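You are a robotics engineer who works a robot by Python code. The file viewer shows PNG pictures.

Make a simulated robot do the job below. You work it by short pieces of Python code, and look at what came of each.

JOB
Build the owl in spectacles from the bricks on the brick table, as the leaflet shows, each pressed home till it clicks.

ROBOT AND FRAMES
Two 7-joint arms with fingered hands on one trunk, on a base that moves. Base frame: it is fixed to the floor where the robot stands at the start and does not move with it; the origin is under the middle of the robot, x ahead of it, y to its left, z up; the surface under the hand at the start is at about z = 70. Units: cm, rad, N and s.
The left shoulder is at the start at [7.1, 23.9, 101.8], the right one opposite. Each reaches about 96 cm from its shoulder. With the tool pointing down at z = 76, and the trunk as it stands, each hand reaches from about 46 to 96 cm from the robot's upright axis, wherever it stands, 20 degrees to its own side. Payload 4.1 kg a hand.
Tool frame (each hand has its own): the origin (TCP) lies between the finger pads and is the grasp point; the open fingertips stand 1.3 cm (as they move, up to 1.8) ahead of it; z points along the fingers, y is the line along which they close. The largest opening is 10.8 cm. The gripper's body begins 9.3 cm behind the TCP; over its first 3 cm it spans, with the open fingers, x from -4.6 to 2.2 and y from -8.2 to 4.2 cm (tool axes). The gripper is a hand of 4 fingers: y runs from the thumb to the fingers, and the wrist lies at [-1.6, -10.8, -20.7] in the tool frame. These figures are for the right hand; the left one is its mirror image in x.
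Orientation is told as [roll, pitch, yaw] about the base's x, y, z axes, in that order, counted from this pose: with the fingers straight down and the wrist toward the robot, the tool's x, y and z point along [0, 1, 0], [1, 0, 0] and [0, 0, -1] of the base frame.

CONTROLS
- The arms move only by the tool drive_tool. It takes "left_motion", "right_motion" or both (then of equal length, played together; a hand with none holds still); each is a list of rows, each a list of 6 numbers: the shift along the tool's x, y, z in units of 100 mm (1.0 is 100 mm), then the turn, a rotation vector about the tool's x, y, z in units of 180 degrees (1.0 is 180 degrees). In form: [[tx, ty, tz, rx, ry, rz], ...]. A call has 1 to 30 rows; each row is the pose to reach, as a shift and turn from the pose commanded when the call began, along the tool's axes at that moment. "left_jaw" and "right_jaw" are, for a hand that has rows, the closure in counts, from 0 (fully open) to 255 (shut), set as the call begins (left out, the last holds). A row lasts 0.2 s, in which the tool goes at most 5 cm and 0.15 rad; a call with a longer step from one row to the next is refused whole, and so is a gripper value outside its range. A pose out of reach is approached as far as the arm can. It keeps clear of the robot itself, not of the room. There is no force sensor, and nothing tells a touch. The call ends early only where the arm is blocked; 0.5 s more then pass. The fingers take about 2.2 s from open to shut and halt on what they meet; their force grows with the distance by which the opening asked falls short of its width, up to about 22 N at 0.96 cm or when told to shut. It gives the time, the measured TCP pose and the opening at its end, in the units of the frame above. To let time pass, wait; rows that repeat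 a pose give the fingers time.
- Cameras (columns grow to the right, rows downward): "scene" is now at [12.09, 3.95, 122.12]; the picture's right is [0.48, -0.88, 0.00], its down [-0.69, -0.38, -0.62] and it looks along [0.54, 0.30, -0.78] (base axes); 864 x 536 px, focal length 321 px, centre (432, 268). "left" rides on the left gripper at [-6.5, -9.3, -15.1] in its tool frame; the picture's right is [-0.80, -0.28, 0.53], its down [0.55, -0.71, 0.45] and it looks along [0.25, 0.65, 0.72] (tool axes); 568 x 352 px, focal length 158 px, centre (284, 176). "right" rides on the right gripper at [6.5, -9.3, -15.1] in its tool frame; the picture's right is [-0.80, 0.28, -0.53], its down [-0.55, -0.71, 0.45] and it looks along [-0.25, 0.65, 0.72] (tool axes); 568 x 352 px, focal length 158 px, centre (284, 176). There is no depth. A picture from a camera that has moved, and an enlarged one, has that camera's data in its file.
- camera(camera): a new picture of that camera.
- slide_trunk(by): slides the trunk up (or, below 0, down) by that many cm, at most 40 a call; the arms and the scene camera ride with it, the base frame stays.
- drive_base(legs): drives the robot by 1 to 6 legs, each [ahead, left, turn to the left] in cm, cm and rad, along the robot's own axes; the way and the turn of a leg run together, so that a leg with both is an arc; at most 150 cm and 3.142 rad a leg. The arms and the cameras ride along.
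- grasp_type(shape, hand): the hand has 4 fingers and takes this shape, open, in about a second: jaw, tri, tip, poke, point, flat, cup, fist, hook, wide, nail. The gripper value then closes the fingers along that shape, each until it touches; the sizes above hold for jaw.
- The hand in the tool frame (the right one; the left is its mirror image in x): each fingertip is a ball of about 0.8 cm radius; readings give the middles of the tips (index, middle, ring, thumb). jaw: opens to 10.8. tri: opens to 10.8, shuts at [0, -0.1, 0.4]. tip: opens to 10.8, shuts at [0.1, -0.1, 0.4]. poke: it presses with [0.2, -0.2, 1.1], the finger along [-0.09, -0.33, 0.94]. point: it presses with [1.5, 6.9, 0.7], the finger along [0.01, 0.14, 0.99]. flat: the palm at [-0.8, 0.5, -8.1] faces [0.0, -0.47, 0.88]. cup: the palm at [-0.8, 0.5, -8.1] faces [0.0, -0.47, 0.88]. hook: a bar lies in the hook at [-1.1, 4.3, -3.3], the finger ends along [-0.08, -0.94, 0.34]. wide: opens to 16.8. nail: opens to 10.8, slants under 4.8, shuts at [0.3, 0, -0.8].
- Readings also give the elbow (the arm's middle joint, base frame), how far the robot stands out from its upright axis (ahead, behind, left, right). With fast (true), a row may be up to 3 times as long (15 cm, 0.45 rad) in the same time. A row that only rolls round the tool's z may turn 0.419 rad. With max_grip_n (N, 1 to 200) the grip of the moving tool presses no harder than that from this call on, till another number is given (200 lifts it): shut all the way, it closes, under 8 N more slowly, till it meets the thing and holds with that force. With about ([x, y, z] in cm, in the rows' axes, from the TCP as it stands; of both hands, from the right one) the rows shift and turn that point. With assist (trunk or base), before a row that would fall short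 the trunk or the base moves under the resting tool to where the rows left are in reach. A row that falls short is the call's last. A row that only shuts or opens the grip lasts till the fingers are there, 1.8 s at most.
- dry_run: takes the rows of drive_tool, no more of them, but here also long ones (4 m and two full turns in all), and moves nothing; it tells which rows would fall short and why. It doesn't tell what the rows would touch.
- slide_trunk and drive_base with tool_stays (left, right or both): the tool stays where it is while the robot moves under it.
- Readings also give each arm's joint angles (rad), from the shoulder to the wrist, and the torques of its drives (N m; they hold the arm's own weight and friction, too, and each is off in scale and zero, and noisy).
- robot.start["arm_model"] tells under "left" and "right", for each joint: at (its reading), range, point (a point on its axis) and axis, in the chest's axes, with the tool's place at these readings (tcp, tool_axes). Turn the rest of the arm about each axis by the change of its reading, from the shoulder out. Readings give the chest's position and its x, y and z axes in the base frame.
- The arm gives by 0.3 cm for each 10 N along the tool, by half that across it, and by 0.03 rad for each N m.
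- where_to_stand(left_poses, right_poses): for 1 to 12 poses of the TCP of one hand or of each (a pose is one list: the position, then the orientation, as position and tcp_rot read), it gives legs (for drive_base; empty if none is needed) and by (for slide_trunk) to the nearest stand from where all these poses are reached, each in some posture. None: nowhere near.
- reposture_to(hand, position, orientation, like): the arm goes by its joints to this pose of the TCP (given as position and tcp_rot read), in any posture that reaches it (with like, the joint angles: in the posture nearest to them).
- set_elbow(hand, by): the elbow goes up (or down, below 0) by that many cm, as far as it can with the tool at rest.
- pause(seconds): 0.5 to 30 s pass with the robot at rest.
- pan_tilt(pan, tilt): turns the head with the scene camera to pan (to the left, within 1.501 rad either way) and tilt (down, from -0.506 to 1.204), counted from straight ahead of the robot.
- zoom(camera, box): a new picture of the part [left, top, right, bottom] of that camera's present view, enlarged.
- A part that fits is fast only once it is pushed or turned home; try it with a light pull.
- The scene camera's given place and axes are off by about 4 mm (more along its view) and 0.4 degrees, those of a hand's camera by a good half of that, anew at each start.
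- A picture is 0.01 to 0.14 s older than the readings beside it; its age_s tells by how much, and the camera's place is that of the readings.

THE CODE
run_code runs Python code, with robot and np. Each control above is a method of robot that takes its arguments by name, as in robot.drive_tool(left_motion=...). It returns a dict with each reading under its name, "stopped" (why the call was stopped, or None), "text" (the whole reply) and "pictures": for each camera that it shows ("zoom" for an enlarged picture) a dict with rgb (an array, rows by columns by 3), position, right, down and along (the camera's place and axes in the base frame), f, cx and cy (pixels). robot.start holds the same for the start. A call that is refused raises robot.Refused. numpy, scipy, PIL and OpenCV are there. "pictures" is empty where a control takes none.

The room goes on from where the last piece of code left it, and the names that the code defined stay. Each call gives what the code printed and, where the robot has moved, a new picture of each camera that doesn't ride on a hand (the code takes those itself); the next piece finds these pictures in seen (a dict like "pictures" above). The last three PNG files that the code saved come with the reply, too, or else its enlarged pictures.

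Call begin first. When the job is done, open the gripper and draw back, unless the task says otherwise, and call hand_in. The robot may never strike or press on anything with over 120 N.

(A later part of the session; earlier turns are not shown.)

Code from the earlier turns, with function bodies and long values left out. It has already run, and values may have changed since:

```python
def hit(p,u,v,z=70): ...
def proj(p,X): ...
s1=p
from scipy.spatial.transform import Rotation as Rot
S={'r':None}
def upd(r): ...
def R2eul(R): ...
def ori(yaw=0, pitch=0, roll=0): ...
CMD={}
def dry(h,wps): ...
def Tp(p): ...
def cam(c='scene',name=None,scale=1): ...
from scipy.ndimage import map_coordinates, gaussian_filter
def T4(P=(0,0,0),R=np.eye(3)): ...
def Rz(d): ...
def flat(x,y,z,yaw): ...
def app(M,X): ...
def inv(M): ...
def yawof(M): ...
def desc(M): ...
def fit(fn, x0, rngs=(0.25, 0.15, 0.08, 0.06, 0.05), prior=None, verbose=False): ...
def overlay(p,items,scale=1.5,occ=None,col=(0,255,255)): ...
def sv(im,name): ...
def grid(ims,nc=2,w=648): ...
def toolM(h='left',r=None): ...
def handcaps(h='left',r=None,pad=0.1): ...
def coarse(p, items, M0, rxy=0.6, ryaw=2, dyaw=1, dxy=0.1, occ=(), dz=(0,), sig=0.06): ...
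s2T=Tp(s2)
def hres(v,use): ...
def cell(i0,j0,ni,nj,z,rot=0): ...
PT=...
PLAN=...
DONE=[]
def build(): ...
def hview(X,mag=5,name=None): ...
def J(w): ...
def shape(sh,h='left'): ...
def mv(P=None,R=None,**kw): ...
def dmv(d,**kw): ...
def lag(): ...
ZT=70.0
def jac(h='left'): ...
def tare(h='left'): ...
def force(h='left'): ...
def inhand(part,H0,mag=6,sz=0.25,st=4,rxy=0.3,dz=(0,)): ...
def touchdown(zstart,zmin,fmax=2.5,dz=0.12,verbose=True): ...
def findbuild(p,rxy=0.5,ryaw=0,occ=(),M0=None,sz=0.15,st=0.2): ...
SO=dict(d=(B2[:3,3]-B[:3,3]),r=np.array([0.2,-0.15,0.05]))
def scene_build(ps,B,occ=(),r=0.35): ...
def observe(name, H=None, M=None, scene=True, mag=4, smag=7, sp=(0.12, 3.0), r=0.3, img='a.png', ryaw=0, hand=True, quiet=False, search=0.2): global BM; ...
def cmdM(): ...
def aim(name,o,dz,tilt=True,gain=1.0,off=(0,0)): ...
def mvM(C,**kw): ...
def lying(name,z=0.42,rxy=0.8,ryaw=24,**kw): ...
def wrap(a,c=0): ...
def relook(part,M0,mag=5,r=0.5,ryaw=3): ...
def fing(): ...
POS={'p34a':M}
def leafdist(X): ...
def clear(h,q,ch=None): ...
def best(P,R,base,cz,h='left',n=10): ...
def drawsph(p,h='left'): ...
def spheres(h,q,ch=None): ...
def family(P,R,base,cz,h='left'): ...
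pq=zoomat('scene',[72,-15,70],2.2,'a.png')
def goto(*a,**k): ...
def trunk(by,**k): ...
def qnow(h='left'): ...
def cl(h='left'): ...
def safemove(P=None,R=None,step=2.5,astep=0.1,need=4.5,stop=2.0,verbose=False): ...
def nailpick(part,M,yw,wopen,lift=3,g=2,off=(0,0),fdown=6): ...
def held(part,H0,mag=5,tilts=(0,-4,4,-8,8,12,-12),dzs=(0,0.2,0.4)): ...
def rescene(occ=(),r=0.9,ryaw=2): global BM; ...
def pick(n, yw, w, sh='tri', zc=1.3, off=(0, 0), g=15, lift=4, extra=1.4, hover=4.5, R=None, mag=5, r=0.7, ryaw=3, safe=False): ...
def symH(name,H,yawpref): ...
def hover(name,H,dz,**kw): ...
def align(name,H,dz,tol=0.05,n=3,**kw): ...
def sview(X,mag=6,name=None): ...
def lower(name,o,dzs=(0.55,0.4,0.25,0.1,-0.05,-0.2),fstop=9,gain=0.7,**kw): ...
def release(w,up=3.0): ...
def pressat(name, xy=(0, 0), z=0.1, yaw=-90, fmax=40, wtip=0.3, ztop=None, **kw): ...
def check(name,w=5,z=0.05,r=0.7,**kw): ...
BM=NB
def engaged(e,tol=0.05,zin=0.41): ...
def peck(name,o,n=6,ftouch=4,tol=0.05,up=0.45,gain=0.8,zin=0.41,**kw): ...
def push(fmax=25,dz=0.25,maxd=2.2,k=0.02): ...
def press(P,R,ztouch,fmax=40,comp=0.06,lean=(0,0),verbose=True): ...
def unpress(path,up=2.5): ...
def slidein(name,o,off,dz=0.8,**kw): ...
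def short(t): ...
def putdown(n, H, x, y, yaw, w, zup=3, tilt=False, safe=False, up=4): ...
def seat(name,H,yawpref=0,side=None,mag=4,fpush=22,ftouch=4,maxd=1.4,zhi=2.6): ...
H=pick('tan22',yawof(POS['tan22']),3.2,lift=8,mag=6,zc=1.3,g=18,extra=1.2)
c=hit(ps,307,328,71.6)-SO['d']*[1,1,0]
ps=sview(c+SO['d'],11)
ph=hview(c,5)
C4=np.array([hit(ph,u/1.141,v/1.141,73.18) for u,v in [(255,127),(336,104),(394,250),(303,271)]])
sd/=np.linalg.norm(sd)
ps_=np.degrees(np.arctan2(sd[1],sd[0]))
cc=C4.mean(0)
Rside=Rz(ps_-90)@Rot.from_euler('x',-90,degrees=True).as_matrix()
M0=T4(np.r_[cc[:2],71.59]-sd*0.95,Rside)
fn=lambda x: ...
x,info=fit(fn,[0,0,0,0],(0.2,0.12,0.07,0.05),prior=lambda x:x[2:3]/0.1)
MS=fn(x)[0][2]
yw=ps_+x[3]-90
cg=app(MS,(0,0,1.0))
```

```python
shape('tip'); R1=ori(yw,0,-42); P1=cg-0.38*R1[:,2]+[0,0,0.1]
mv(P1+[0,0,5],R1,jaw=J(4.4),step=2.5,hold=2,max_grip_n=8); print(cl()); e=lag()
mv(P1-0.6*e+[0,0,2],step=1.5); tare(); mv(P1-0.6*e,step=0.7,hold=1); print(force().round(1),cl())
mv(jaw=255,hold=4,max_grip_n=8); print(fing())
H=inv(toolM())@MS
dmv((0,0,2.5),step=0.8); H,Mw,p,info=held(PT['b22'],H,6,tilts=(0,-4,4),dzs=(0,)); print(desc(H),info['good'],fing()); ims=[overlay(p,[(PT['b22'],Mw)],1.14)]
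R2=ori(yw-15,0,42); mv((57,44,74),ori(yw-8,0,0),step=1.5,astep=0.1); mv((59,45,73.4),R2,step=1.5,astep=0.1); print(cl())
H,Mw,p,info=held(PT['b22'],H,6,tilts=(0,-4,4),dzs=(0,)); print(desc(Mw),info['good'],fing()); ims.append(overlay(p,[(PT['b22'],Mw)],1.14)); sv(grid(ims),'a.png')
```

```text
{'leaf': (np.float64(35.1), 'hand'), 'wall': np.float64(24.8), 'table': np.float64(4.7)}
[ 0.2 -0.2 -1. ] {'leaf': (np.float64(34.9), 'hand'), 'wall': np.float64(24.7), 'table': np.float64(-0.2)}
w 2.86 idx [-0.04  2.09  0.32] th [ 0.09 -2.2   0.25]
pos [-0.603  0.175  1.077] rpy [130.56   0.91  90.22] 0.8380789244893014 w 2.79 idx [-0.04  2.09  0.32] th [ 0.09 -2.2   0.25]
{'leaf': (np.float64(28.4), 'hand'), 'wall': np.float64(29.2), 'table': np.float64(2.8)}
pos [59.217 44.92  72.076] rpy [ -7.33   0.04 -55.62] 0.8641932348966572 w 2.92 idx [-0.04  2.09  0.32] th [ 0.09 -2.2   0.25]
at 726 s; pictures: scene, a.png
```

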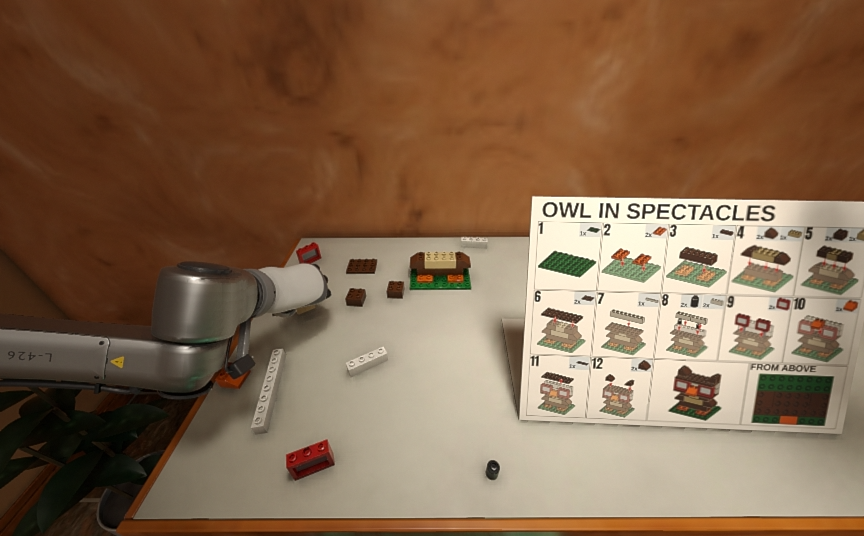

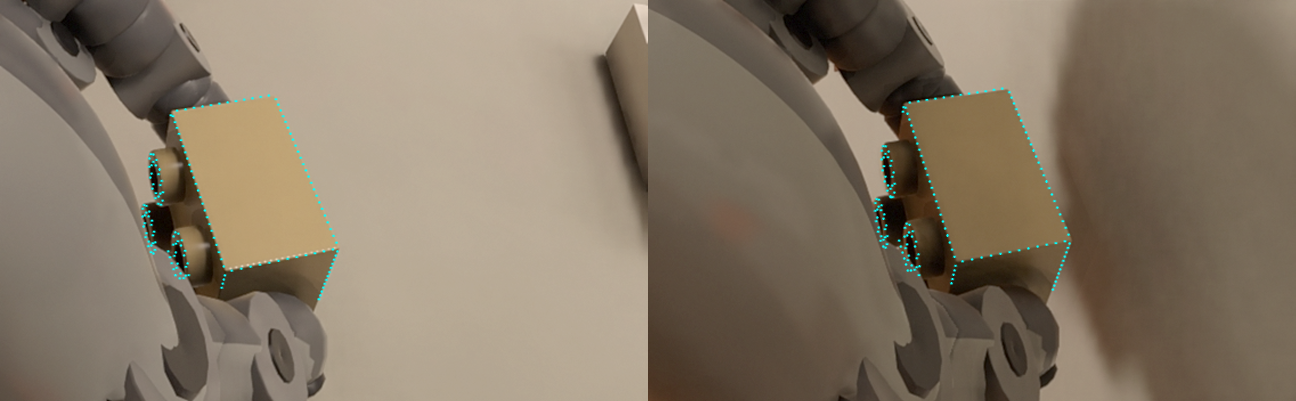

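```python
dmv((0,0,-1.5),step=0.7); tare()
for k in range(5):
    dmv((0,0,-0.15))
    if force()[2]>1.5: break
print(k,force().round(1)); mv(jaw=J(4.6),hold=3); dmv((0,0,4.5),step=1)
mv((59,45,77),ori(-55),step=2); POS['tan22']=flat(59.2,44.9,ZT,-55.6)
def gripok(wmin=1.0):
    if S['r']['left_width']<wmin: raise Exception('grip lost: '+fing())
_seat=seat
def seat(name,H,yawpref=0,side=None,mag=4,fpush=14,ftouch=4,maxd=1.0,zhi=2.6,wmin=2.0,dopush=True):
    gripok(wmin); H=symH(name,H,yawpref); hover(name,H,zhi+1,step=2.5); print(cl(),fing()); gripok(wmin)
    if side is None:
        hover(name,H,1.0,step=1.5,hold=1); gripok(wmin); o=align(name,H,0.85,mag=mag,tol=0.1,n=2)
    else:
        hover(name,H,zhi,step=1.5,hold=1); gripok(wmin); o=align(name,H,zhi,mag=mag,tol=0.15,n=1); o=slidein(name,o,side,dz=0.9,mag=mag)
    gripok(wmin); o=lower(name,o,fstop=ftouch-0.7,mag=mag,gain=0.85); gripok(wmin)
    o=peck(name,o,mag=mag,ftouch=ftouch); gripok(wmin)
    if o['ok'] and dopush:
        push(fpush,maxd=maxd); o=observe(name,M=T4((0,0,min(o['e'][2],0.2)))@PLAN[name][1],mag=mag,sp=(0.25,2),search=0); o['ok']=True
    return o
H=pick('tan22',-55.6,3.2,sh='tip',lift=3,mag=6,zc=1.02,g=9,extra=1.2)
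```

```text
3 [-0.3  0.4  2.3]
found pos [59.245 45.041 69.991] rpy [  0.02   0.01 -56.53] 0.82 {'leaf': (np.float64(32.2), 'hand'), 'wall': np.float64(23.6), 'table': np.float64(6.7)}
shut w 2.90 idx [0.03 2.09 0.36] th [ 0.11 -2.2   0.31] [ 1.4 -1.2 -1.8]
H pos [0.068 0.066 1.274] rpy [-179.95   -0.15   89.8 ] 0.71
lifted w 2.92 idx [0.03 2.09 0.36] th [ 0.11 -2.2   0.31] H pos [0.08  0.11  1.351] rpy [179.44  -0.15  90.17] 0.71
at 742 s; pictures: scene, a.png
```

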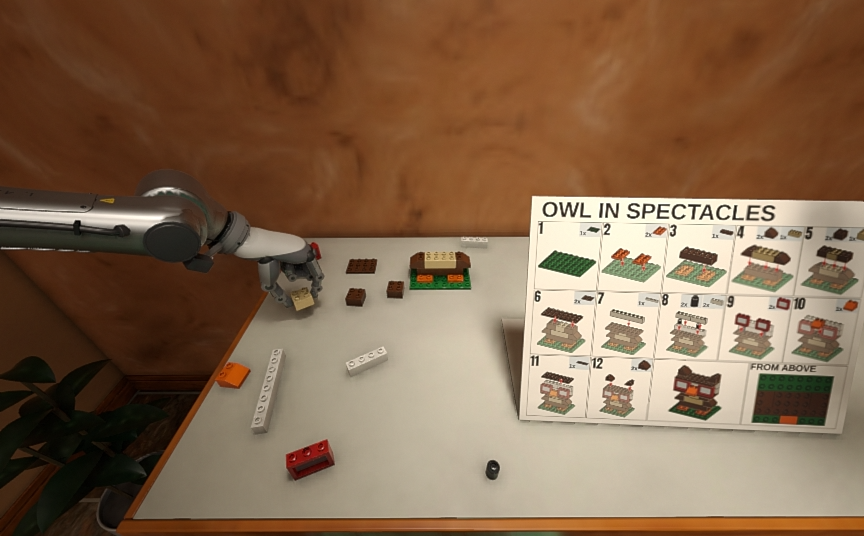

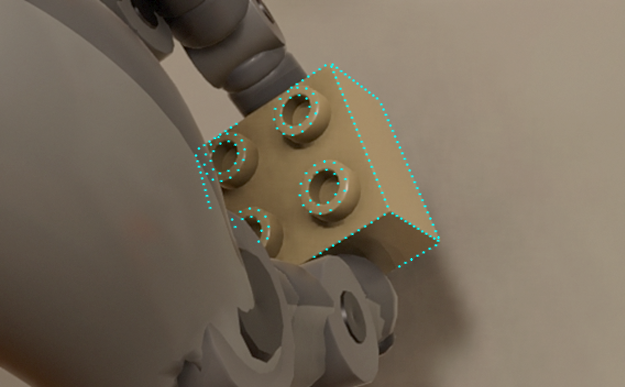

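```python
_hc=handcaps
def handcaps(h='left',r=None,pad=0.1):
    caps=_hc(h,r,pad); Mi=inv(toolM(h,r)); out=[]
    for c,rad in caps:
        l=app(Mi,c); out.append((c,rad+(0.35 if l[2]<-4.5 and l[1]<0 else 0)))
    return out
mv((61,40,75.5),ori(-20),step=2); mv((64,31,78),ori(0),step=2); gripok(2); mv((67,27,80.5),step=2); gripok(2)
H,Mw,p,info=held(PT['b22'],H,6,tilts=(0,-4,4),dzs=(0,)); print(desc(H),info['good'],fing())
o=seat('chest',H,fpush=10,maxd=0.6)
```

```text
pos [0.066 0.086 1.338] rpy [-179.88   -0.34   90.47] 0.9066543439629258 w 2.90 idx [0.03 2.09 0.36] th [ 0.11 -2.2   0.31]
{'leaf': (np.float64(3.6), 'hand'), 'wall': np.float64(12.8), 'table': np.float64(11.0)} w 2.90 idx [0.03 2.09 0.36] th [ 0.11 -2.2   0.31]
chest err [ 0.16  0.    0.84  0.4  -0.12 -0.19] fit 0.74 ['0.89/178', '0.86/74'] B [ 70.7   19.66  70.77 -89.8 ]
chest err [-0.06 -0.05  0.87 -0.1  -0.05 -0.26] fit 0.75 ['0.91/178', '0.95/73'] B [ 70.71  19.64  70.74 -89.85]
lower 0.40:0(-1,-0) 0.25:3(-1,-0) 0.10:4(0,-1) w 2.91 idx [0.03 2.09 0.36] th [ 0.11 -2.2   0.31]
chest err [-0.02  0.02  0.31  0.04 -0.54 -0.02] fit 0.75 ['0.79/179', '0.95/68'] B [ 70.65  19.72  70.73 -89.68]
push -0.2/-0.06/8(-1,-1) -0.5/-0.18/9(-1,1) -0.8/-0.36/10(-3,2) w 3.00 idx [-0.03  2.08  0.43] th [ 0.11 -2.2   0.31]
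chest err [-0.02  0.01 -0.    0.24  0.23  0.16] fit 0.75 ['0.88/179', '0.77/65'] B [ 70.63  19.73  70.71 -89.67]
at 755 s; pictures: scene, a.png
```

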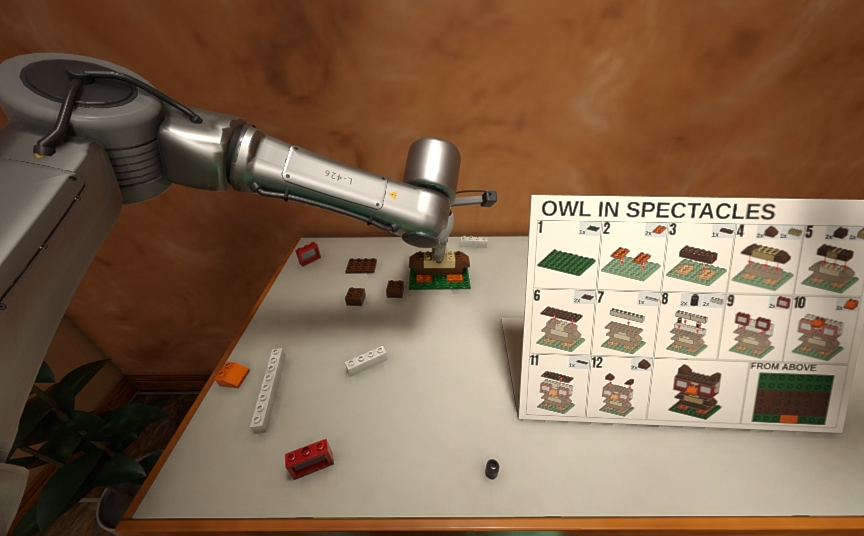

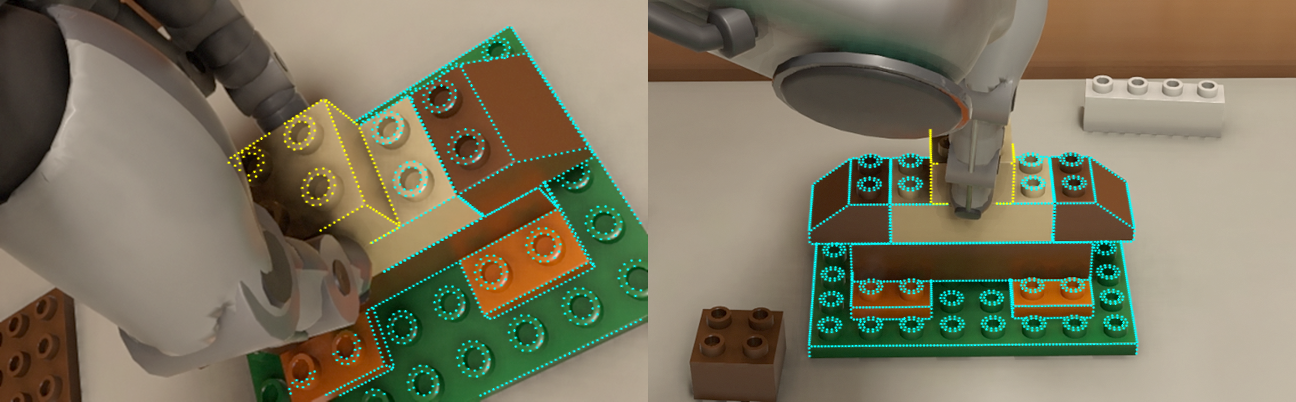

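```python
release(4.6,4); print(qnow().round(2))
upd(robot.set_elbow(hand='left',by=-8)); print(qnow().round(2),cl())
pressat('chest',(0,0),z=0.0,yaw=-90,fmax=32)
o=check('chest',mag=4,img=None); DONE.append('chest')
mv((67,27,82),ori(-40),step=3); mv((65.4,28.8,79),ori(-3),step=3)
H=pick('b22b',wrap(yawof(POS['b22b'])-90),3.2,sh='tip',lift=4,mag=6,zc=1.05,g=9,extra=1.2)
mv((65,27,80.5),step=2); mv((69,18,81),ori(0),step=2)
o=seat('shR',H,side=(0.2,0),fpush=10,maxd=0.7)
```

```text
[ 1.87  0.69 -1.69  1.83  1.19 -1.19  1.69]
[ 1.68  0.67 -1.42  1.82  1.09 -1.41  1.59] {'leaf': (np.float64(3.8), 'hand'), 'wall': np.float64(12.9), 'table': np.float64(11.3)}
press -0.3/0.12/10(-3,-2) -0.9/0.20/23(2,-4) -1.3/0.16/29(3,-6) -1.5/0.19/34(-0,-5)
chest err [-0.03 -0.    0.02  0.23  0.29  0.01] fit 0.64 ['0.46/248', '0.94/227'] B [ 70.94  19.01  70.72 -89.63]
found pos [65.135 28.778 69.98 ] rpy [-0.02 -0.02 87.04] 0.9 {'leaf': (np.float64(10.9), 'hand'), 'wall': np.float64(18.2), 'table': np.float64(6.8)}
shut w 2.61 idx [-0.02  2.02  0.48] th [ 0.12 -2.22  0.3 ] [ 0.6 -0.2  1.3]
H pos [-0.035  0.077  1.542] rpy [-179.89    0.33    0.24] 0.83
lifted w 2.57 idx [-0.02  2.02  0.48] th [ 0.12 -2.22  0.3 ] H pos [-0.03   0.057  1.539] rpy [179.77   0.68  -0.09] 0.84
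{'leaf': (np.float64(2.5), 'hand'), 'wall': np.float64(12.9), 'table': np.float64(11.1)} w 2.70 idx [-0.02  2.02  0.48] th [ 0.12 -2.22  0.32]
shR err [-0.38 -0.39  2.44 -0.1   0.21 -0.62] fit 0.73 ['0.79/184', '0.79/115'] B [ 71.01  18.78  70.75 -89.69]
shR err [ 0.05  0.05  2.73 -0.63 -0.51  0.51] fit 0.71 ['0.80/183', '0.78/118'] B [ 70.96  18.73  70.83 -89.79]
slid in, F [ 0.1 -0.  -0.3]
shR err [ 0.41  0.07  0.89 -0.58 -0.06 -0.69] fit 0.71 ['0.77/184', '0.79/106'] B [ 70.94  18.82  70.69 -89.65]
lower 0.40:-0(1,-0) 0.25:1(1,-0) 0.10:3(1,-0) w 2.73 idx [-0.08  1.98  0.33] th [ 0.12 -2.22  0.32]
shR err [-0.03  0.01  0.31 -0.41  0.14  0.17] fit 0.68 ['0.74/182', '0.82/76'] B [ 71.    18.78  70.71 -89.61]
push -0.2/0.02/5(2,-0) -0.5/0.02/10(1,-0) -0.8/-0.35/10(-1,-0) w 2.78 idx [-0.09  1.92  0.45] th [ 0.12 -2.22  0.32]
shR err [-0.03  0.03 -0.02 -0.03 -0.01  0.04] fit 0.67 ['0.71/183', '0.80/73'] B [ 70.99  18.72  70.7  -89.53]
at 798 s; pictures: scene, a.png
```

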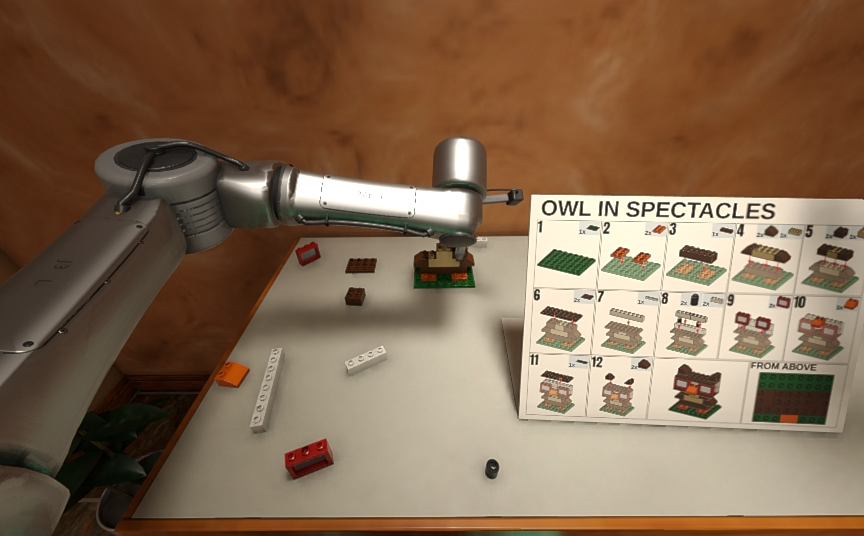

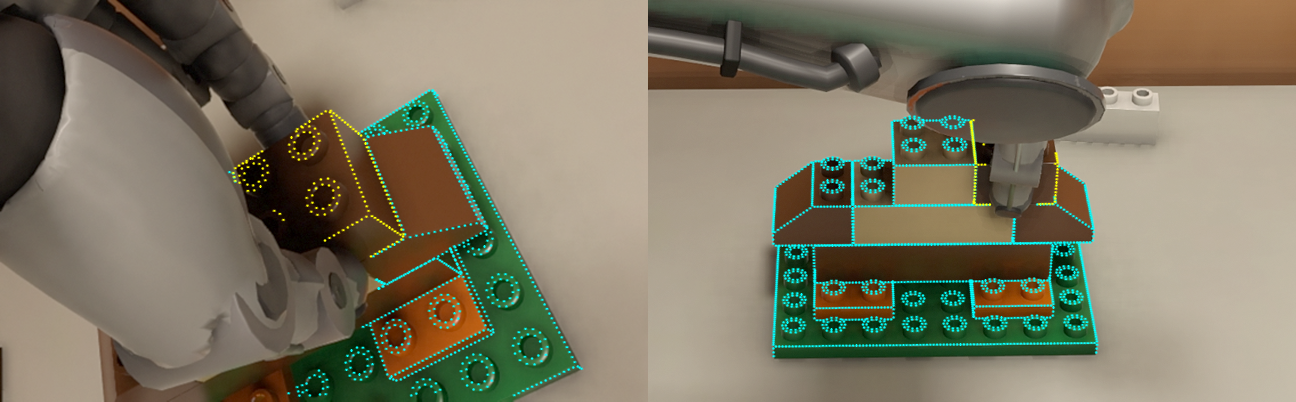

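```python
press.__defaults__=(40,0.06,(0,0),True)
def check(name,w=5,z=0.03,r=1.1,**kw):
    global BM
    mv(jaw=J(w),hold=5); kw.setdefault('sp',(0.25,2))
    its=build()+[(PT[PLAN[name][0]],T4((0,0,z))@PLAN[name][1])]
    p=hview(app(BM,PLAN[name][1][:3,3]*[0.3,1,0.7]),3.2); M,_=coarse(p,its,BM,r,3,3,0.2,sig=0.1); M,_=coarse(p,its,M,0.2,1.5,1.5,0.1); BM=flat(M[0,3],M[1,3],BM[2,3],yawof(M))
    return observe(name,M=T4((0,0,z))@PLAN[name][1],r=0.2,ryaw=1,search=0,**kw)
release(4.6,4)
pressat('shR',(0,0),z=0.0,yaw=-90,fmax=32)
o=check('shR',mag=4,img=None); DONE.append('shR')
mv((67,27,83),ori(-40),step=3); mv((63.2,36.4,79),ori(-5),step=3)
H=pick('b22a',wrap(yawof(POS['b22a'])-90),3.2,sh='tip',lift=3,mag=6,zc=1.05,g=9,extra=1.2)
mv((66,31,77),step=2); mv((69,28,80.5),ori(0),step=2)
o=seat('shL',H,side=(-0.2,0),fpush=10,maxd=0.7)
```

```text
press -0.3/-0.17/6(-1,-2) -0.9/-0.28/18(-2,-4) -1.5/-0.26/27(-2,-3) -1.7/-0.26/29(-3,-3) -1.9/-0.28/34(-3,-3)
shR err [-0.03  0.    0.02  0.39  0.43 -0.31] fit 0.78 ['0.77/210', '0.89/230'] B [ 71.02  19.22  70.74 -90.58]
found pos [62.865 36.466 69.958] rpy [-0.02 -0.02 84.91] 0.91 {'leaf': (np.float64(18.8), 'hand'), 'wall': np.float64(20.1), 'table': np.float64(6.9)}
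shut w 2.74 idx [-0.14  2.13  0.42] th [ 0.06 -2.13  0.3 ] [ 0.9 -0.4  0.9]
H pos [-0.099  0.14   1.296] rpy [-179.23   -0.11    0.56] 0.89
lifted w 2.63 idx [0.   2.26 0.48] th [ 0.06 -2.13  0.3 ] H pos [-0.072  0.184  1.357] rpy [-179.67   -0.09    0.15] 0.85
{'leaf': (np.float64(5.7), 'hand'), 'wall': np.float64(12.7), 'table': np.float64(11.1)} w 2.63 idx [0.   2.26 0.48] th [ 0.06 -2.13  0.3 ]
shL err [-0.    0.01  2.48 -0.05  0.19 -0.08] fit 0.78 ['0.79/188', '0.73/72'] B [ 70.96  19.41  70.78 -90.53]
slid in, F [ 1.2 -0.3 -0.6]
shL err [-0.21 -0.08  0.98 -0.24  0.6   0.14] fit 0.8 ['0.77/164', '0.97/68'] B [ 71.01  19.34  70.73 -90.58]
lower 0.40:1(-1,1) 0.25:4(-2,1) w 2.64 idx [0.02 2.06 0.49] th [ 0.06 -2.13  0.3 ]
shL err [-0.01  0.02  0.35  0.45 -0.38  0.78] fit 0.78 ['0.73/152', '0.84/66'] B [ 70.86  19.28  70.76 -90.51]
push -0.2/0.02/7(0,0) -0.5/-0.15/11(-0,0) w 2.70 idx [0.02 2.06 0.49] th [ 0.06 -2.13  0.3 ]
shL err [ 0.    0.01  0.3   0.48 -0.67  0.77] fit 0.79 ['0.72/155', '0.95/63'] B [ 70.98  19.2   70.75 -90.61]
at 835 s; pictures: scene, a.png
```

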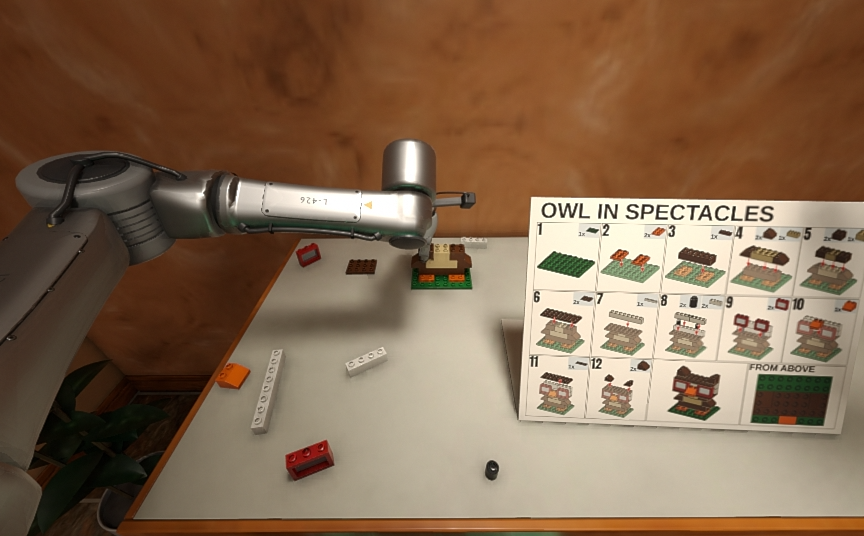

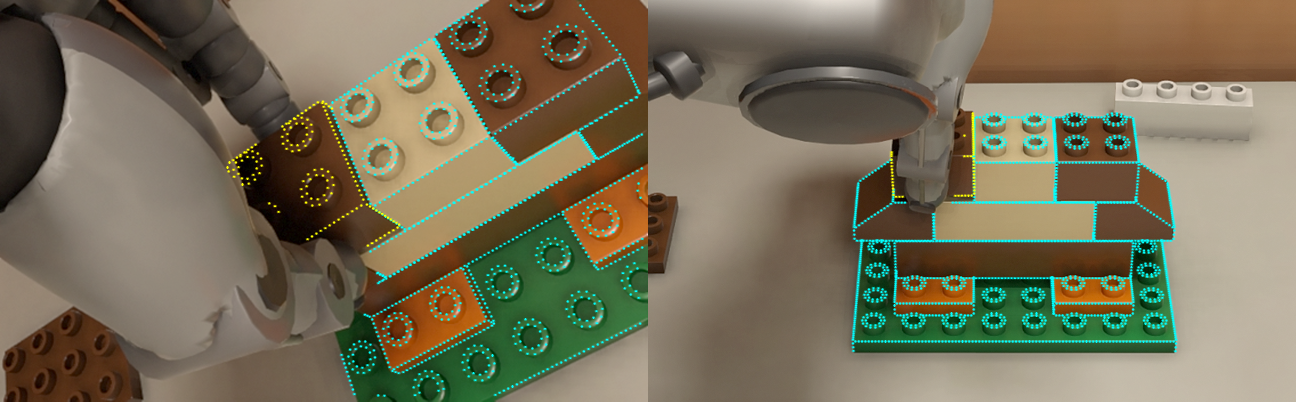

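```python
release(4.6,4)
pressat('shL',(0,0),z=0.3,yaw=-90,fmax=34)
o=check('shL',mag=4,img=None); DONE.append('shL')
mv((66,34,84),ori(-60),step=3)
sview(BM[:3,3]+SO['d']+[0,0,3],8,'a.png');
```

```text
press -0.3/-0.14/6(0,-2) -0.9/-0.11/15(1,-4) -1.5/-0.45/25(-2,-5) -1.9/-0.46/31(-1,-6) -2.1/-0.14/36(2,-8)
shL err [ 0.03 -0.01  0.03  0.49 -0.72 -0.24] fit 0.73 ['0.86/255', '0.90/227'] B [ 70.96  19.02  70.64 -91.2 ]
at 855 s; pictures: scene, a.png
```

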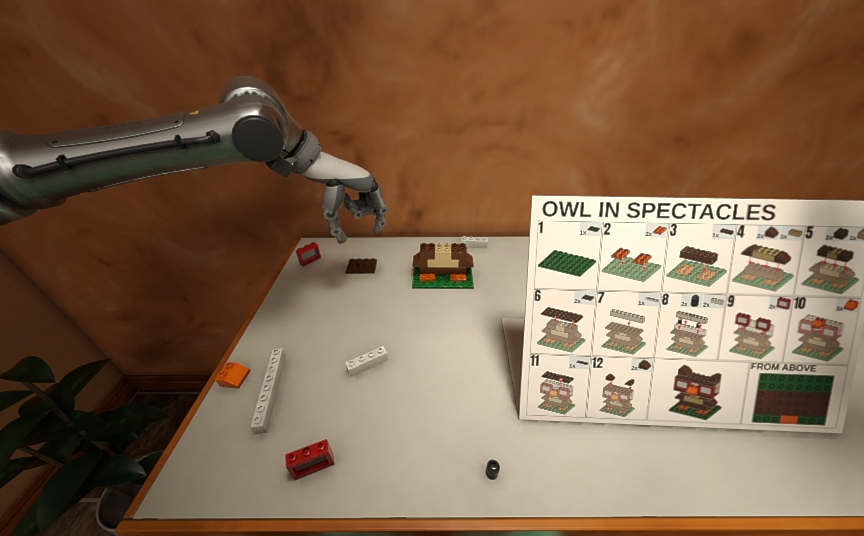

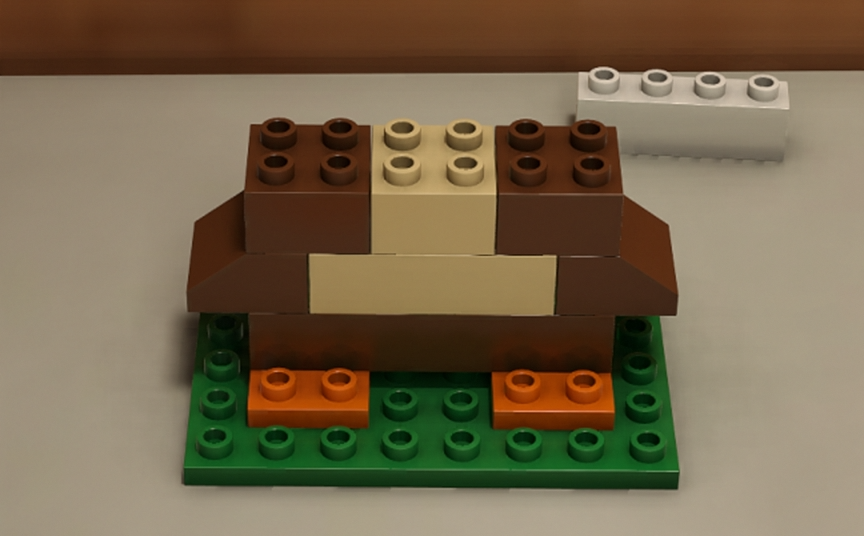

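```python
def sample(p,X):
    uv=proj(p,X); g=np.asarray(p['rgb'],float).mean(2); return map_coordinates(g,[uv[...,1]-0.5,uv[...,0]-0.5],order=1)
Y,Z=np.meshgrid(np.arange(-50,10,0.3),np.arange(76,105,0.3))
for pa,pb_ in [(Tp(s1),s2T),(s2T,pq)]:
    out=[]
    for d in np.arange(85,93,0.5):
        X=np.stack([np.full_like(Y,d),Y,Z],-1); a,b=sample(pa,X),sample(pb_,X); m=(a>0)&(b>0)
        a=gaussian_filter(a,1.5)-gaussian_filter(a,8); b=gaussian_filter(b,1.5)-gaussian_filter(b,8)
        from scipy.ndimage import binary_erosion
        m=binary_erosion(m,iterations=20,border_value=1); out.append((round(float(np.corrcoef(a[m],b[m])[0,1]),2),float(d)))
    print(sorted(out)[-3:])
for nm,P,yws in [('slc',(81,-17,71.4),(-43,)),('p38',(80.3,-29.4,70.1),(0,)),('p34b',(73.5,-14.6,71.3),(-84,)),('sld',(73.5,-30,70.1),(-78,)),('blk',(62.6,-34.1,71.5),(-110,))]:
  for yw in yws:
    for bx,by,cz in [(21,-20,130),(21,-5,126),(19,5,122),(12,5,115)]:
        f_=family(np.array(P),ori(yw),(bx,by),cz)
        print(nm,yw,(bx,by,cz),' '.join('%.1f:%.0f%s/%.0f'%(q[2],c['leaf'][0],c['leaf'][1][0],c['wall']) for q,c,e in f_))
```

```text
[(0.95, 88.0), (0.95, 89.0), (0.96, 88.5)]
[(0.9, 87.5), (0.93, 88.5), (0.94, 88.0)]
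slc -43 (21, -20, 130) -0.8:-5f/2 -1.0:-4e/2 -1.2:-2f/2 -1.4:2e/2 -1.6:5f/2 -1.8:8f/2 -2.0:10f/2 -2.2:12h/2 -2.4:12h/2
slc -43 (21, -5, 126) -0.8:-5e/2 -1.0:-2f/2 -1.2:1f/2 -1.4:3f/2 -1.6:6f/2 -1.8:9f/2 -2.0:10f/2 -2.2:12f/2 -2.4:12h/2
slc -43 (19, 5, 122) -0.8:-4f/2 -1.0:-2f/2 -1.2:1f/2 -1.4:3f/2 -1.6:5f/2 -1.8:7f/2 -2.0:9f/2 -2.2:10f/2 -2.4:12f/2
slc -43 (12, 5, 115) -0.8:-4e/2 -1.0:-2f/2 -1.2:-1f/2 -1.4:1f/2 -1.6:3e/2 -1.8:4e/2 -2.0:6e/2 -2.2:7f/2 -2.4:7f/2
p38 0 (21, -20, 130) -0.8:-5f/3 -1.0:-5f/3 -1.2:-5e/3 -1.4:-3e/3 -1.6:-0e/3 -1.8:4e/3 -2.0:6f/3 -2.2:8f/3 -2.4:8f/3
p38 0 (21, -5, 126) -1.8:1e/3 -2.0:4e/3
p38 0 (19, 5, 122) 
p38 0 (12, 5, 115) 
p34b -84 (21, -20, 130) -0.8:-5f/7 -1.0:-1f/6 -1.2:2f/6 -1.4:5f/6 -1.6:7f/6 -1.8:8f/5 -2.0:8f/5 -2.1:8h/6
p34b -84 (21, -5, 126) -0.8:-3f/6 -1.0:0f/6 -1.2:3f/6 -1.4:5f/5 -1.6:7f/5 -1.8:8f/5 -2.0:8h/6 -2.2:8h/8 -2.2:8h/8
p34b -84 (19, 5, 122) -0.8:-2f/6 -1.0:1f/6 -1.2:4f/6 -1.4:5f/5 -1.6:7f/5 -1.8:8f/5 -2.0:8f/5 -2.2:8h/7 -2.2:8h/8
p34b -84 (12, 5, 115) -0.8:-1f/6 -1.0:1f/6 -1.2:2f/6 -1.4:4f/6 -1.6:6f/5 -1.8:7f/6 -2.0:8h/6 -2.1:8h/7 -2.1:8h/7
sld -78 (21, -20, 130) -0.8:-5f/8 -1.0:-5e/7 -1.2:-3e/7 -1.4:-1e/7 -1.6:3e/6 -1.8:7f/6 -2.0:8f/7 -2.1:8h/9 -2.1:8h/9
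sld -78 (21, -5, 126) -0.8:-5e/7 -1.0:-5e/7 -1.2:-4e/7 -1.4:-2e/6 -1.6:2e/6 -1.8:6e/6 -2.0:8f/7 -2.2:8h/8 -2.3:8h/9
sld -78 (19, 5, 122) 
sld -78 (12, 5, 115) 
blk -110 (21, -20, 130) -0.8:-4f/13 -1.0:-5f/12 -1.2:-5e/12 -1.4:-2e/12 -1.6:3h/12 -1.8:3h/12 -2.0:3h/12 -2.2:3h/12 -2.3:3h/13
blk -110 (21, -5, 126) -0.9:-5f/12 -1.0:-5f/12 -1.2:-4u/12 -1.4:-2e/12 -1.6:3e/12 -1.8:3h/12 -2.0:3h/12 -2.1:3h/13 -2.1:3h/13
blk -110 (19, 5, 122) 
blk -110 (12, 5, 115)
at 855 s; pictures: none, as the robot has not moved
```

```python
def nailpick(part,M,yw,wopen,lift=3,g=3,off=(0,0),fdown=7):
    e=lag(); c=M[:3,3]+Rz(yw)@np.array([off[0],off[1],0])
    mv((c[0]-e[0]*.6,c[1]-e[1]*.6,71.8),ori(yw),step=1.5,jaw=J(wopen),max_grip_n=5); print(cl())
    if wopen>4.9:
        touchdown(70.7,69.5,fmax=2,dz=0.12,verbose=False); mv(jaw=J(4.8),hold=3)
        for k in range(7):
            dmv((0,0,-0.1))
            if force()[2]>fdown: break
    else: touchdown(70.55,69.5,fmax=fdown,dz=0.12,verbose=False)
    print('down',CMD['left'][0].round(2),force().round(1),fing())
    mv(jaw=255,hold=3,max_grip_n=5); print('shut',force().round(1),fing())
    H,Mw,p,info=inhand(part,inv(toolM())@M,mag=5 if part.nx<6 else 3.5); print('H',desc(H),round(info['good'],2))
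    dmv((0,0,1.5),step=0.75); mv(jaw=255,max_grip_n=g); print('lifted',fing())
    H,Mw,p,info=held(part,H,mag=5 if part.nx<6 else 3.5); print('H',desc(H),round(info['good'],2)); sv(overlay(p,[(part,Mw)],1.1),'a.png')
    return H
shape('nail'); M=POS['p34a']; yw=wrap(yawof(M)-90)
mv((M[0,3],M[1,3],75),ori(yw),jaw=J(5.25),via=[((72,36,82),ori(-10))],step=2.5,hold=2)
M,info,p=relook(PT['p34'],M); print(desc(M),info['good'])
H=nailpick(PT['p34'],M,wrap(yawof(M)-90),5.25,g=2.5)
```

```text
pos [73.8   37.187 69.984] rpy [ 0.   -0.04 90.64] 0.8185101688497584
{'leaf': (np.float64(20.3), 'hand'), 'wall': np.float64(9.6), 'table': np.float64(2.6)}
down [73.88 37.09 69.76] [-2.3  0.5  8.3] w 4.44 idx [-0.11  2.89 -0.82] th [ 0.15 -3.11 -0.96]
shut [-1.4  0.1  8.5] w 4.32 idx [-0.12  2.79 -0.76] th [ 0.1  -3.03 -0.93]
H pos [ 0.102 -0.037  0.028] rpy [-179.75    0.43    0.15] 0.85
lifted w 4.02 idx [-0.11  2.72 -0.74] th [ 0.02 -2.77 -0.96]
H pos [0.115 0.056 0.413] rpy [-178.3     9.23    0.63] 0.8
at 869 s; pictures: scene, a.png
```

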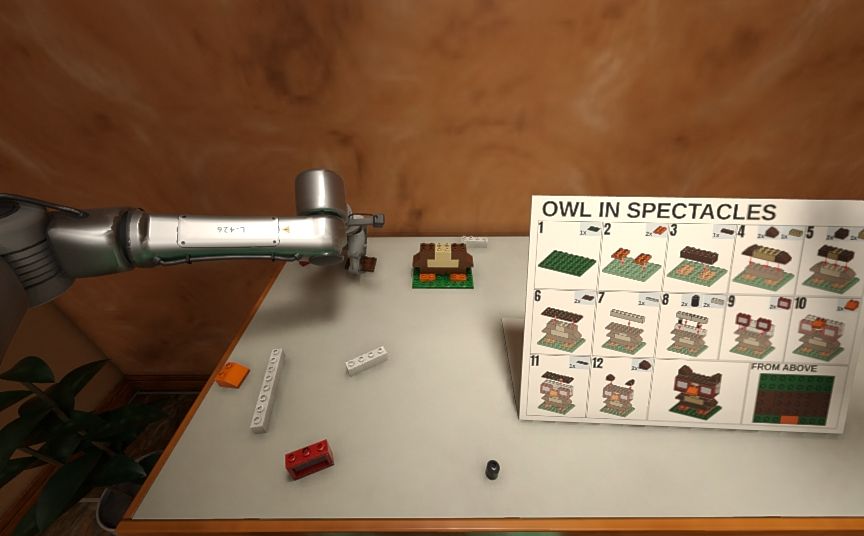

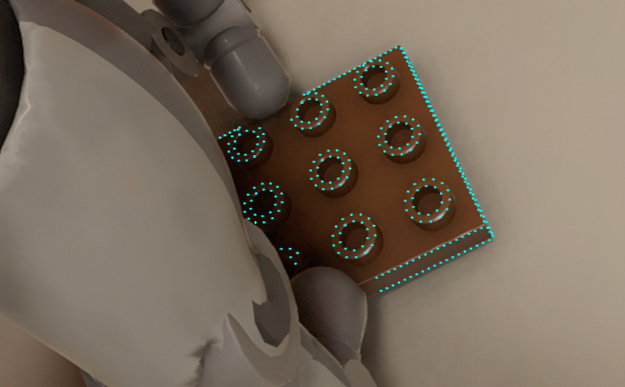

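```python
H=symH('chinL',H,0); C=BM@T4((0,0,1.5))@PLAN['chinL'][1]@inv(H); print(np.degrees(R2eul(C[:3,:3])))
mv(C[:3,3],C[:3,:3],via=[((73,34,76),ori(0)),((71.5,31,79.8),ori(-1,0,-4))],step=1.5,astep=0.08,hold=1); print(fing(),cl()); gripok(3.4)
H,Mw,p,info=held(PT['p34'],H); print('H',desc(H),round(info['good'],2))
o=observe('chinL',H)
```

```text
[-9.251 -1.597 -0.578]
w 3.98 idx [-0.11  2.72 -0.74] th [ 0.02 -2.77 -0.96] {'leaf': (np.float64(7.3), 'hand'), 'wall': np.float64(13.8), 'table': np.float64(9.5)}
H pos [0.148 0.072 0.544] rpy [ 179.55  -11.74 -179.15] 0.86
chinL err [ 0.04 -0.06  1.31  1.12  3.1  -0.04] fit 0.8 ['0.86/293', '0.85/252'] B [ 71.01  18.97  70.65 -91.4 ]
at 872 s; pictures: scene, a.png
```

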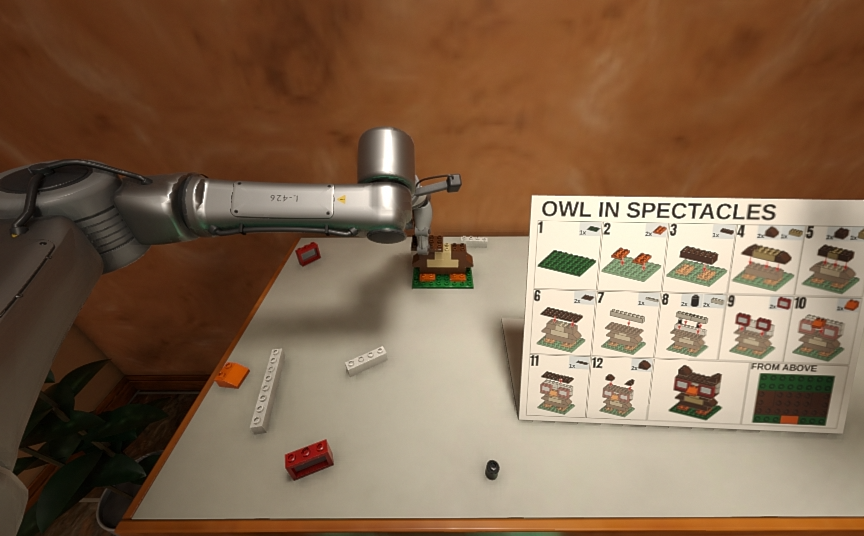

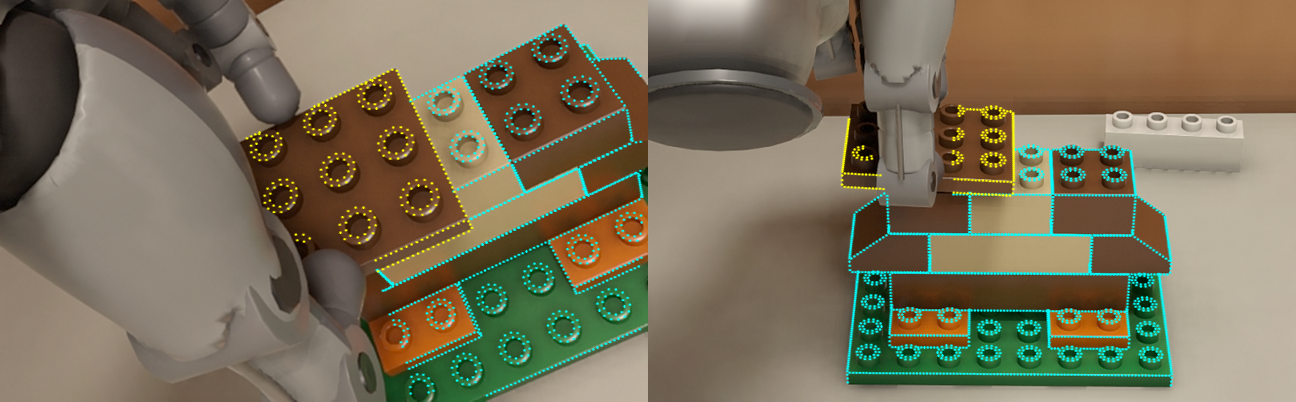

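```python
tare(); mvM(aim('chinL',o,0.38,tilt=False,gain=0.7),step=0.35,hold=1); print(force().round(1),fing())
H,Mw,p,info=held(PT['p34'],o['H'],dzs=(-0.2,0,0.2)); o=observe('chinL',H)
```

```text
[-0.7 -0.   0.9] w 3.98 idx [-0.11  2.72 -0.74] th [ 0.02 -2.77 -0.96]
chinL err [-0.02  0.01  0.39  1.18  0.89 -0.02] fit 0.79 ['0.87/332', '0.86/241'] B [ 70.86  18.87  70.73 -91.39]
at 873 s; pictures: scene, a.png
```

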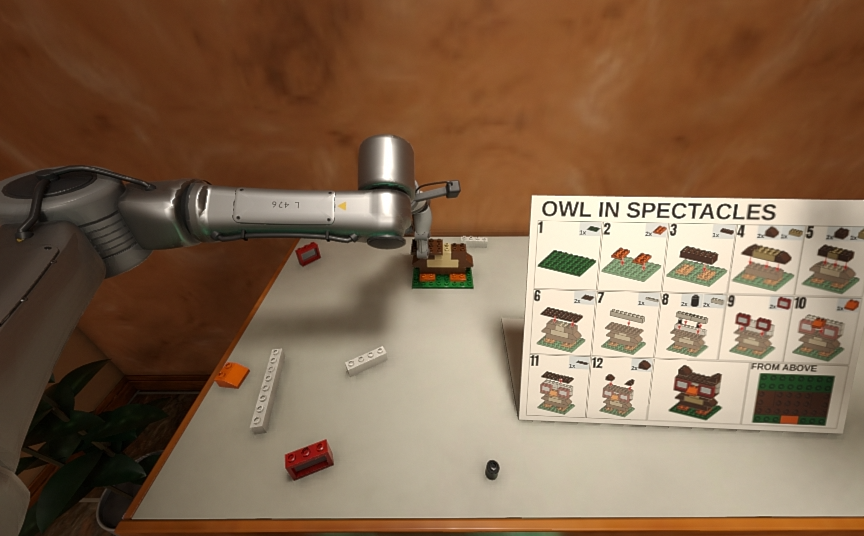

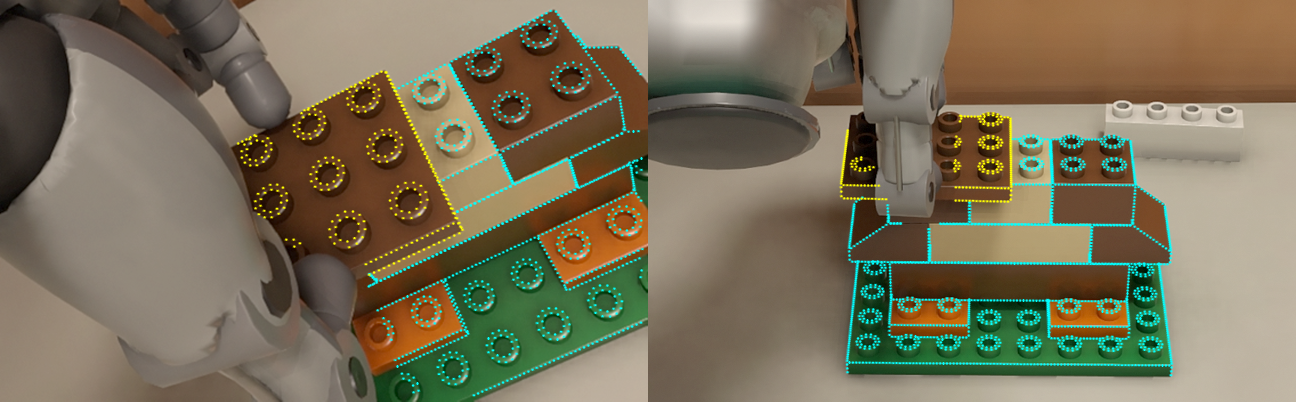

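```python
dmv((0,0,-0.1)); mv(jaw=J(5.1),hold=3); dmv((0,0,3),step=0.7)
o=observe('chinL',M=o['Mr'],img=None)
if engaged(o['e'],0.06,0.43):
    pressat('chinL',(0.8,0.8),z=o['e'][2],yaw=0,fmax=36)
    mv((70,24,84),ori(-30)); o=check('chinL',mag=4)
```

```text
chinL err [-0.01 -0.02  0.37  1.19 -0.17 -0.  ] fit 0.79 ['0.82/389', '0.87/367'] B [ 71.02  19.07  70.75 -91.65]
press -0.3/-0.07/7(0,0) -0.9/-0.18/16(1,0) -1.5/-0.53/23(1,2) -2.0/-0.56/34(3,1)
chinL err [-0.    0.01  0.01 -0.21 -0.04 -0.14] fit 0.8 ['0.87/510', '0.94/483'] B [ 70.93  18.85  70.65 -91.15]
at 894 s; pictures: scene, a.png
```

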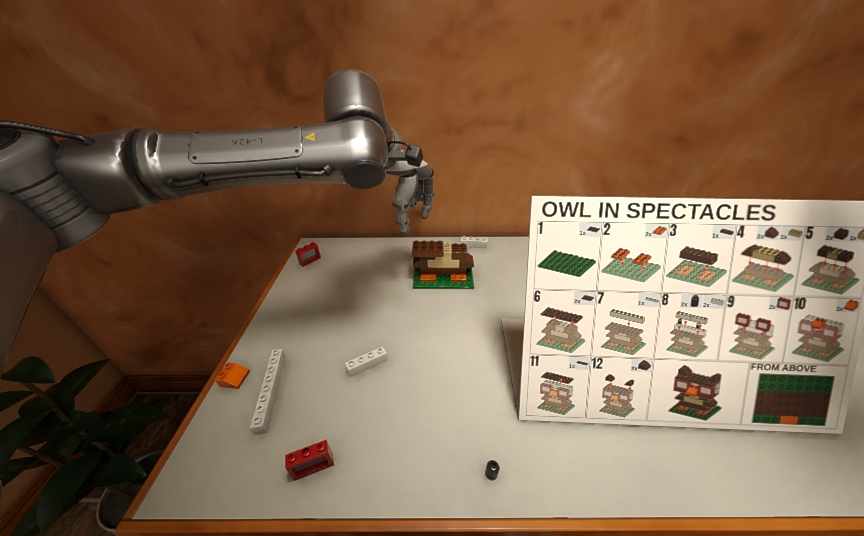

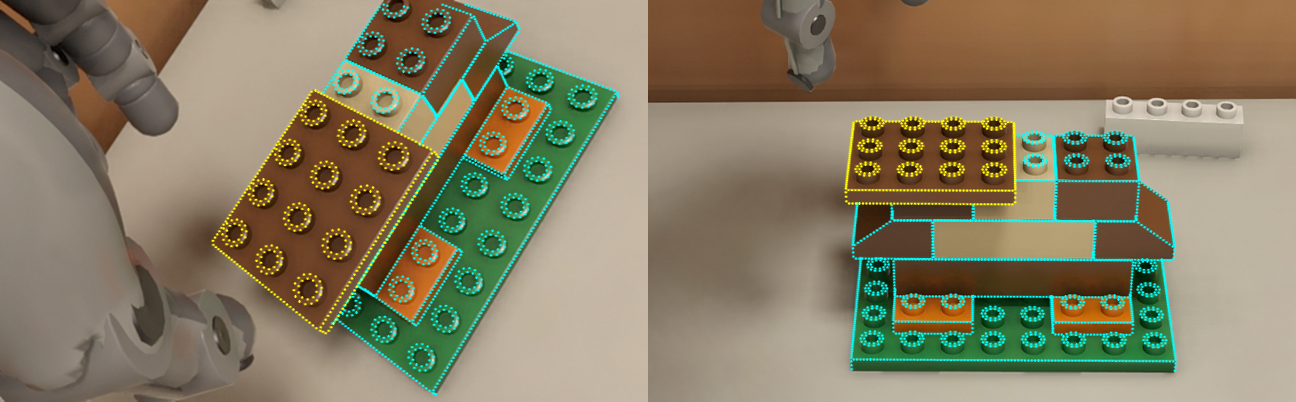

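```python
DONE.append('chinL')
Rf=lambda y:ori(y,0,12)
mv((78,16,86),Rf(-70),step=3); print(short(dry('left',[((82.4,11,78),Rf(-95)),((82.4,11,71.4),Rf(-95))])))
mv((82.2,11,80),Rf(-95),step=2); print(cl(),qnow().round(2))
H=pick('w14b',wrap(yawof(POS['w14b'])-180),6.4,sh='tip',lift=2,mag=5,zc=1.05,g=7,extra=1.1,R=Rf)
```

```text
every row is in reach
{'leaf': (np.float64(16.0), 'fore'), 'wall': np.float64(0.7), 'table': np.float64(10.8)} [ 1.71  0.13 -0.96  0.41  1.82 -1.27 -1.15]
found pos [82.207 10.832 70.011] rpy [ 0.    0.02 84.44] 0.78 {'leaf': (np.float64(15.3), 'fore'), 'wall': np.float64(0.8), 'table': np.float64(7.0)}
shut w 6.05 idx [-0.03  3.61  0.4 ] th [ 0.37 -3.89  0.29] [-0.1  0.1  0.5]
H pos [-0.367  0.033  1.374] rpy [-167.61   -0.33  -89.48] 0.78
lifted w 6.06 idx [-0.03  3.61  0.4 ] th [ 0.37 -3.89  0.29] H pos [-0.396  0.021  1.348] rpy [-167.15   -0.46  -89.49] 0.85
at 904 s; pictures: scene, a.png
```

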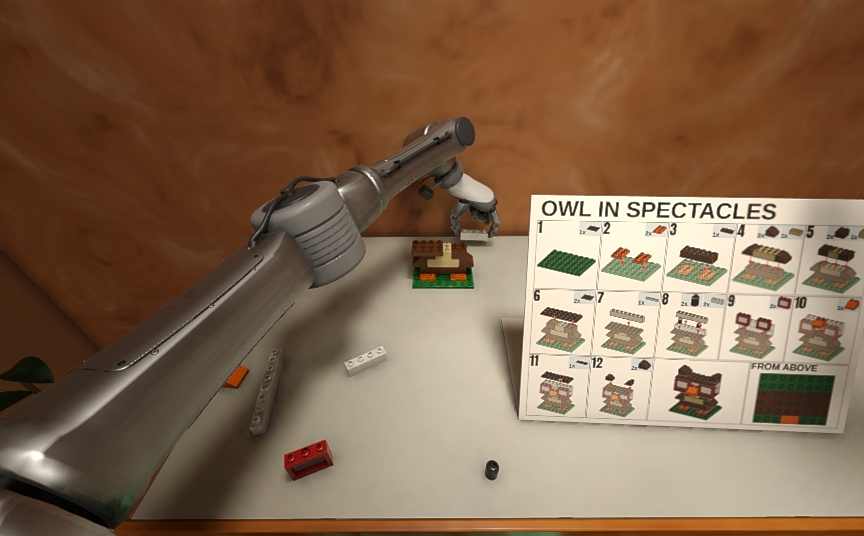

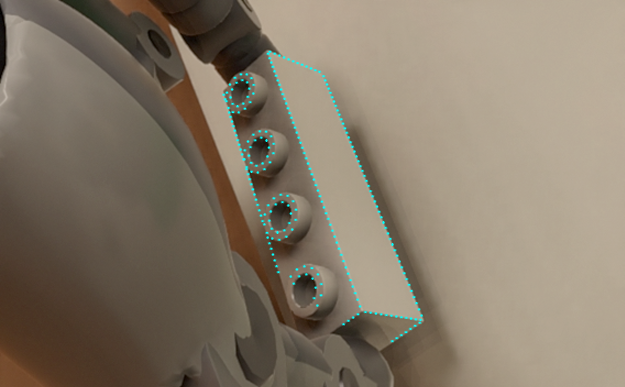

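```python
mv((79.3,12,73.8),Rf(-88),step=1.5); print(cl())
mv((79,33,73.8),step=2); gripok(5); mv((66,38,73.8),step=2)
putdown('w14b',H,58,37,90,7.5,zup=1.5,tilt=True); print(cl())
```

```text
{'leaf': (np.float64(14.5), 'fore'), 'wall': np.float64(4.2), 'table': np.float64(4.7)}
put w14b pos [58.064 37.033 70.024] rpy [ 0.03  0.01 89.21] 0.72
{'leaf': (np.float64(23.2), 'hand'), 'wall': np.float64(24.8), 'table': np.float64(6.6)}
at 916 s; pictures: scene, b.png
```

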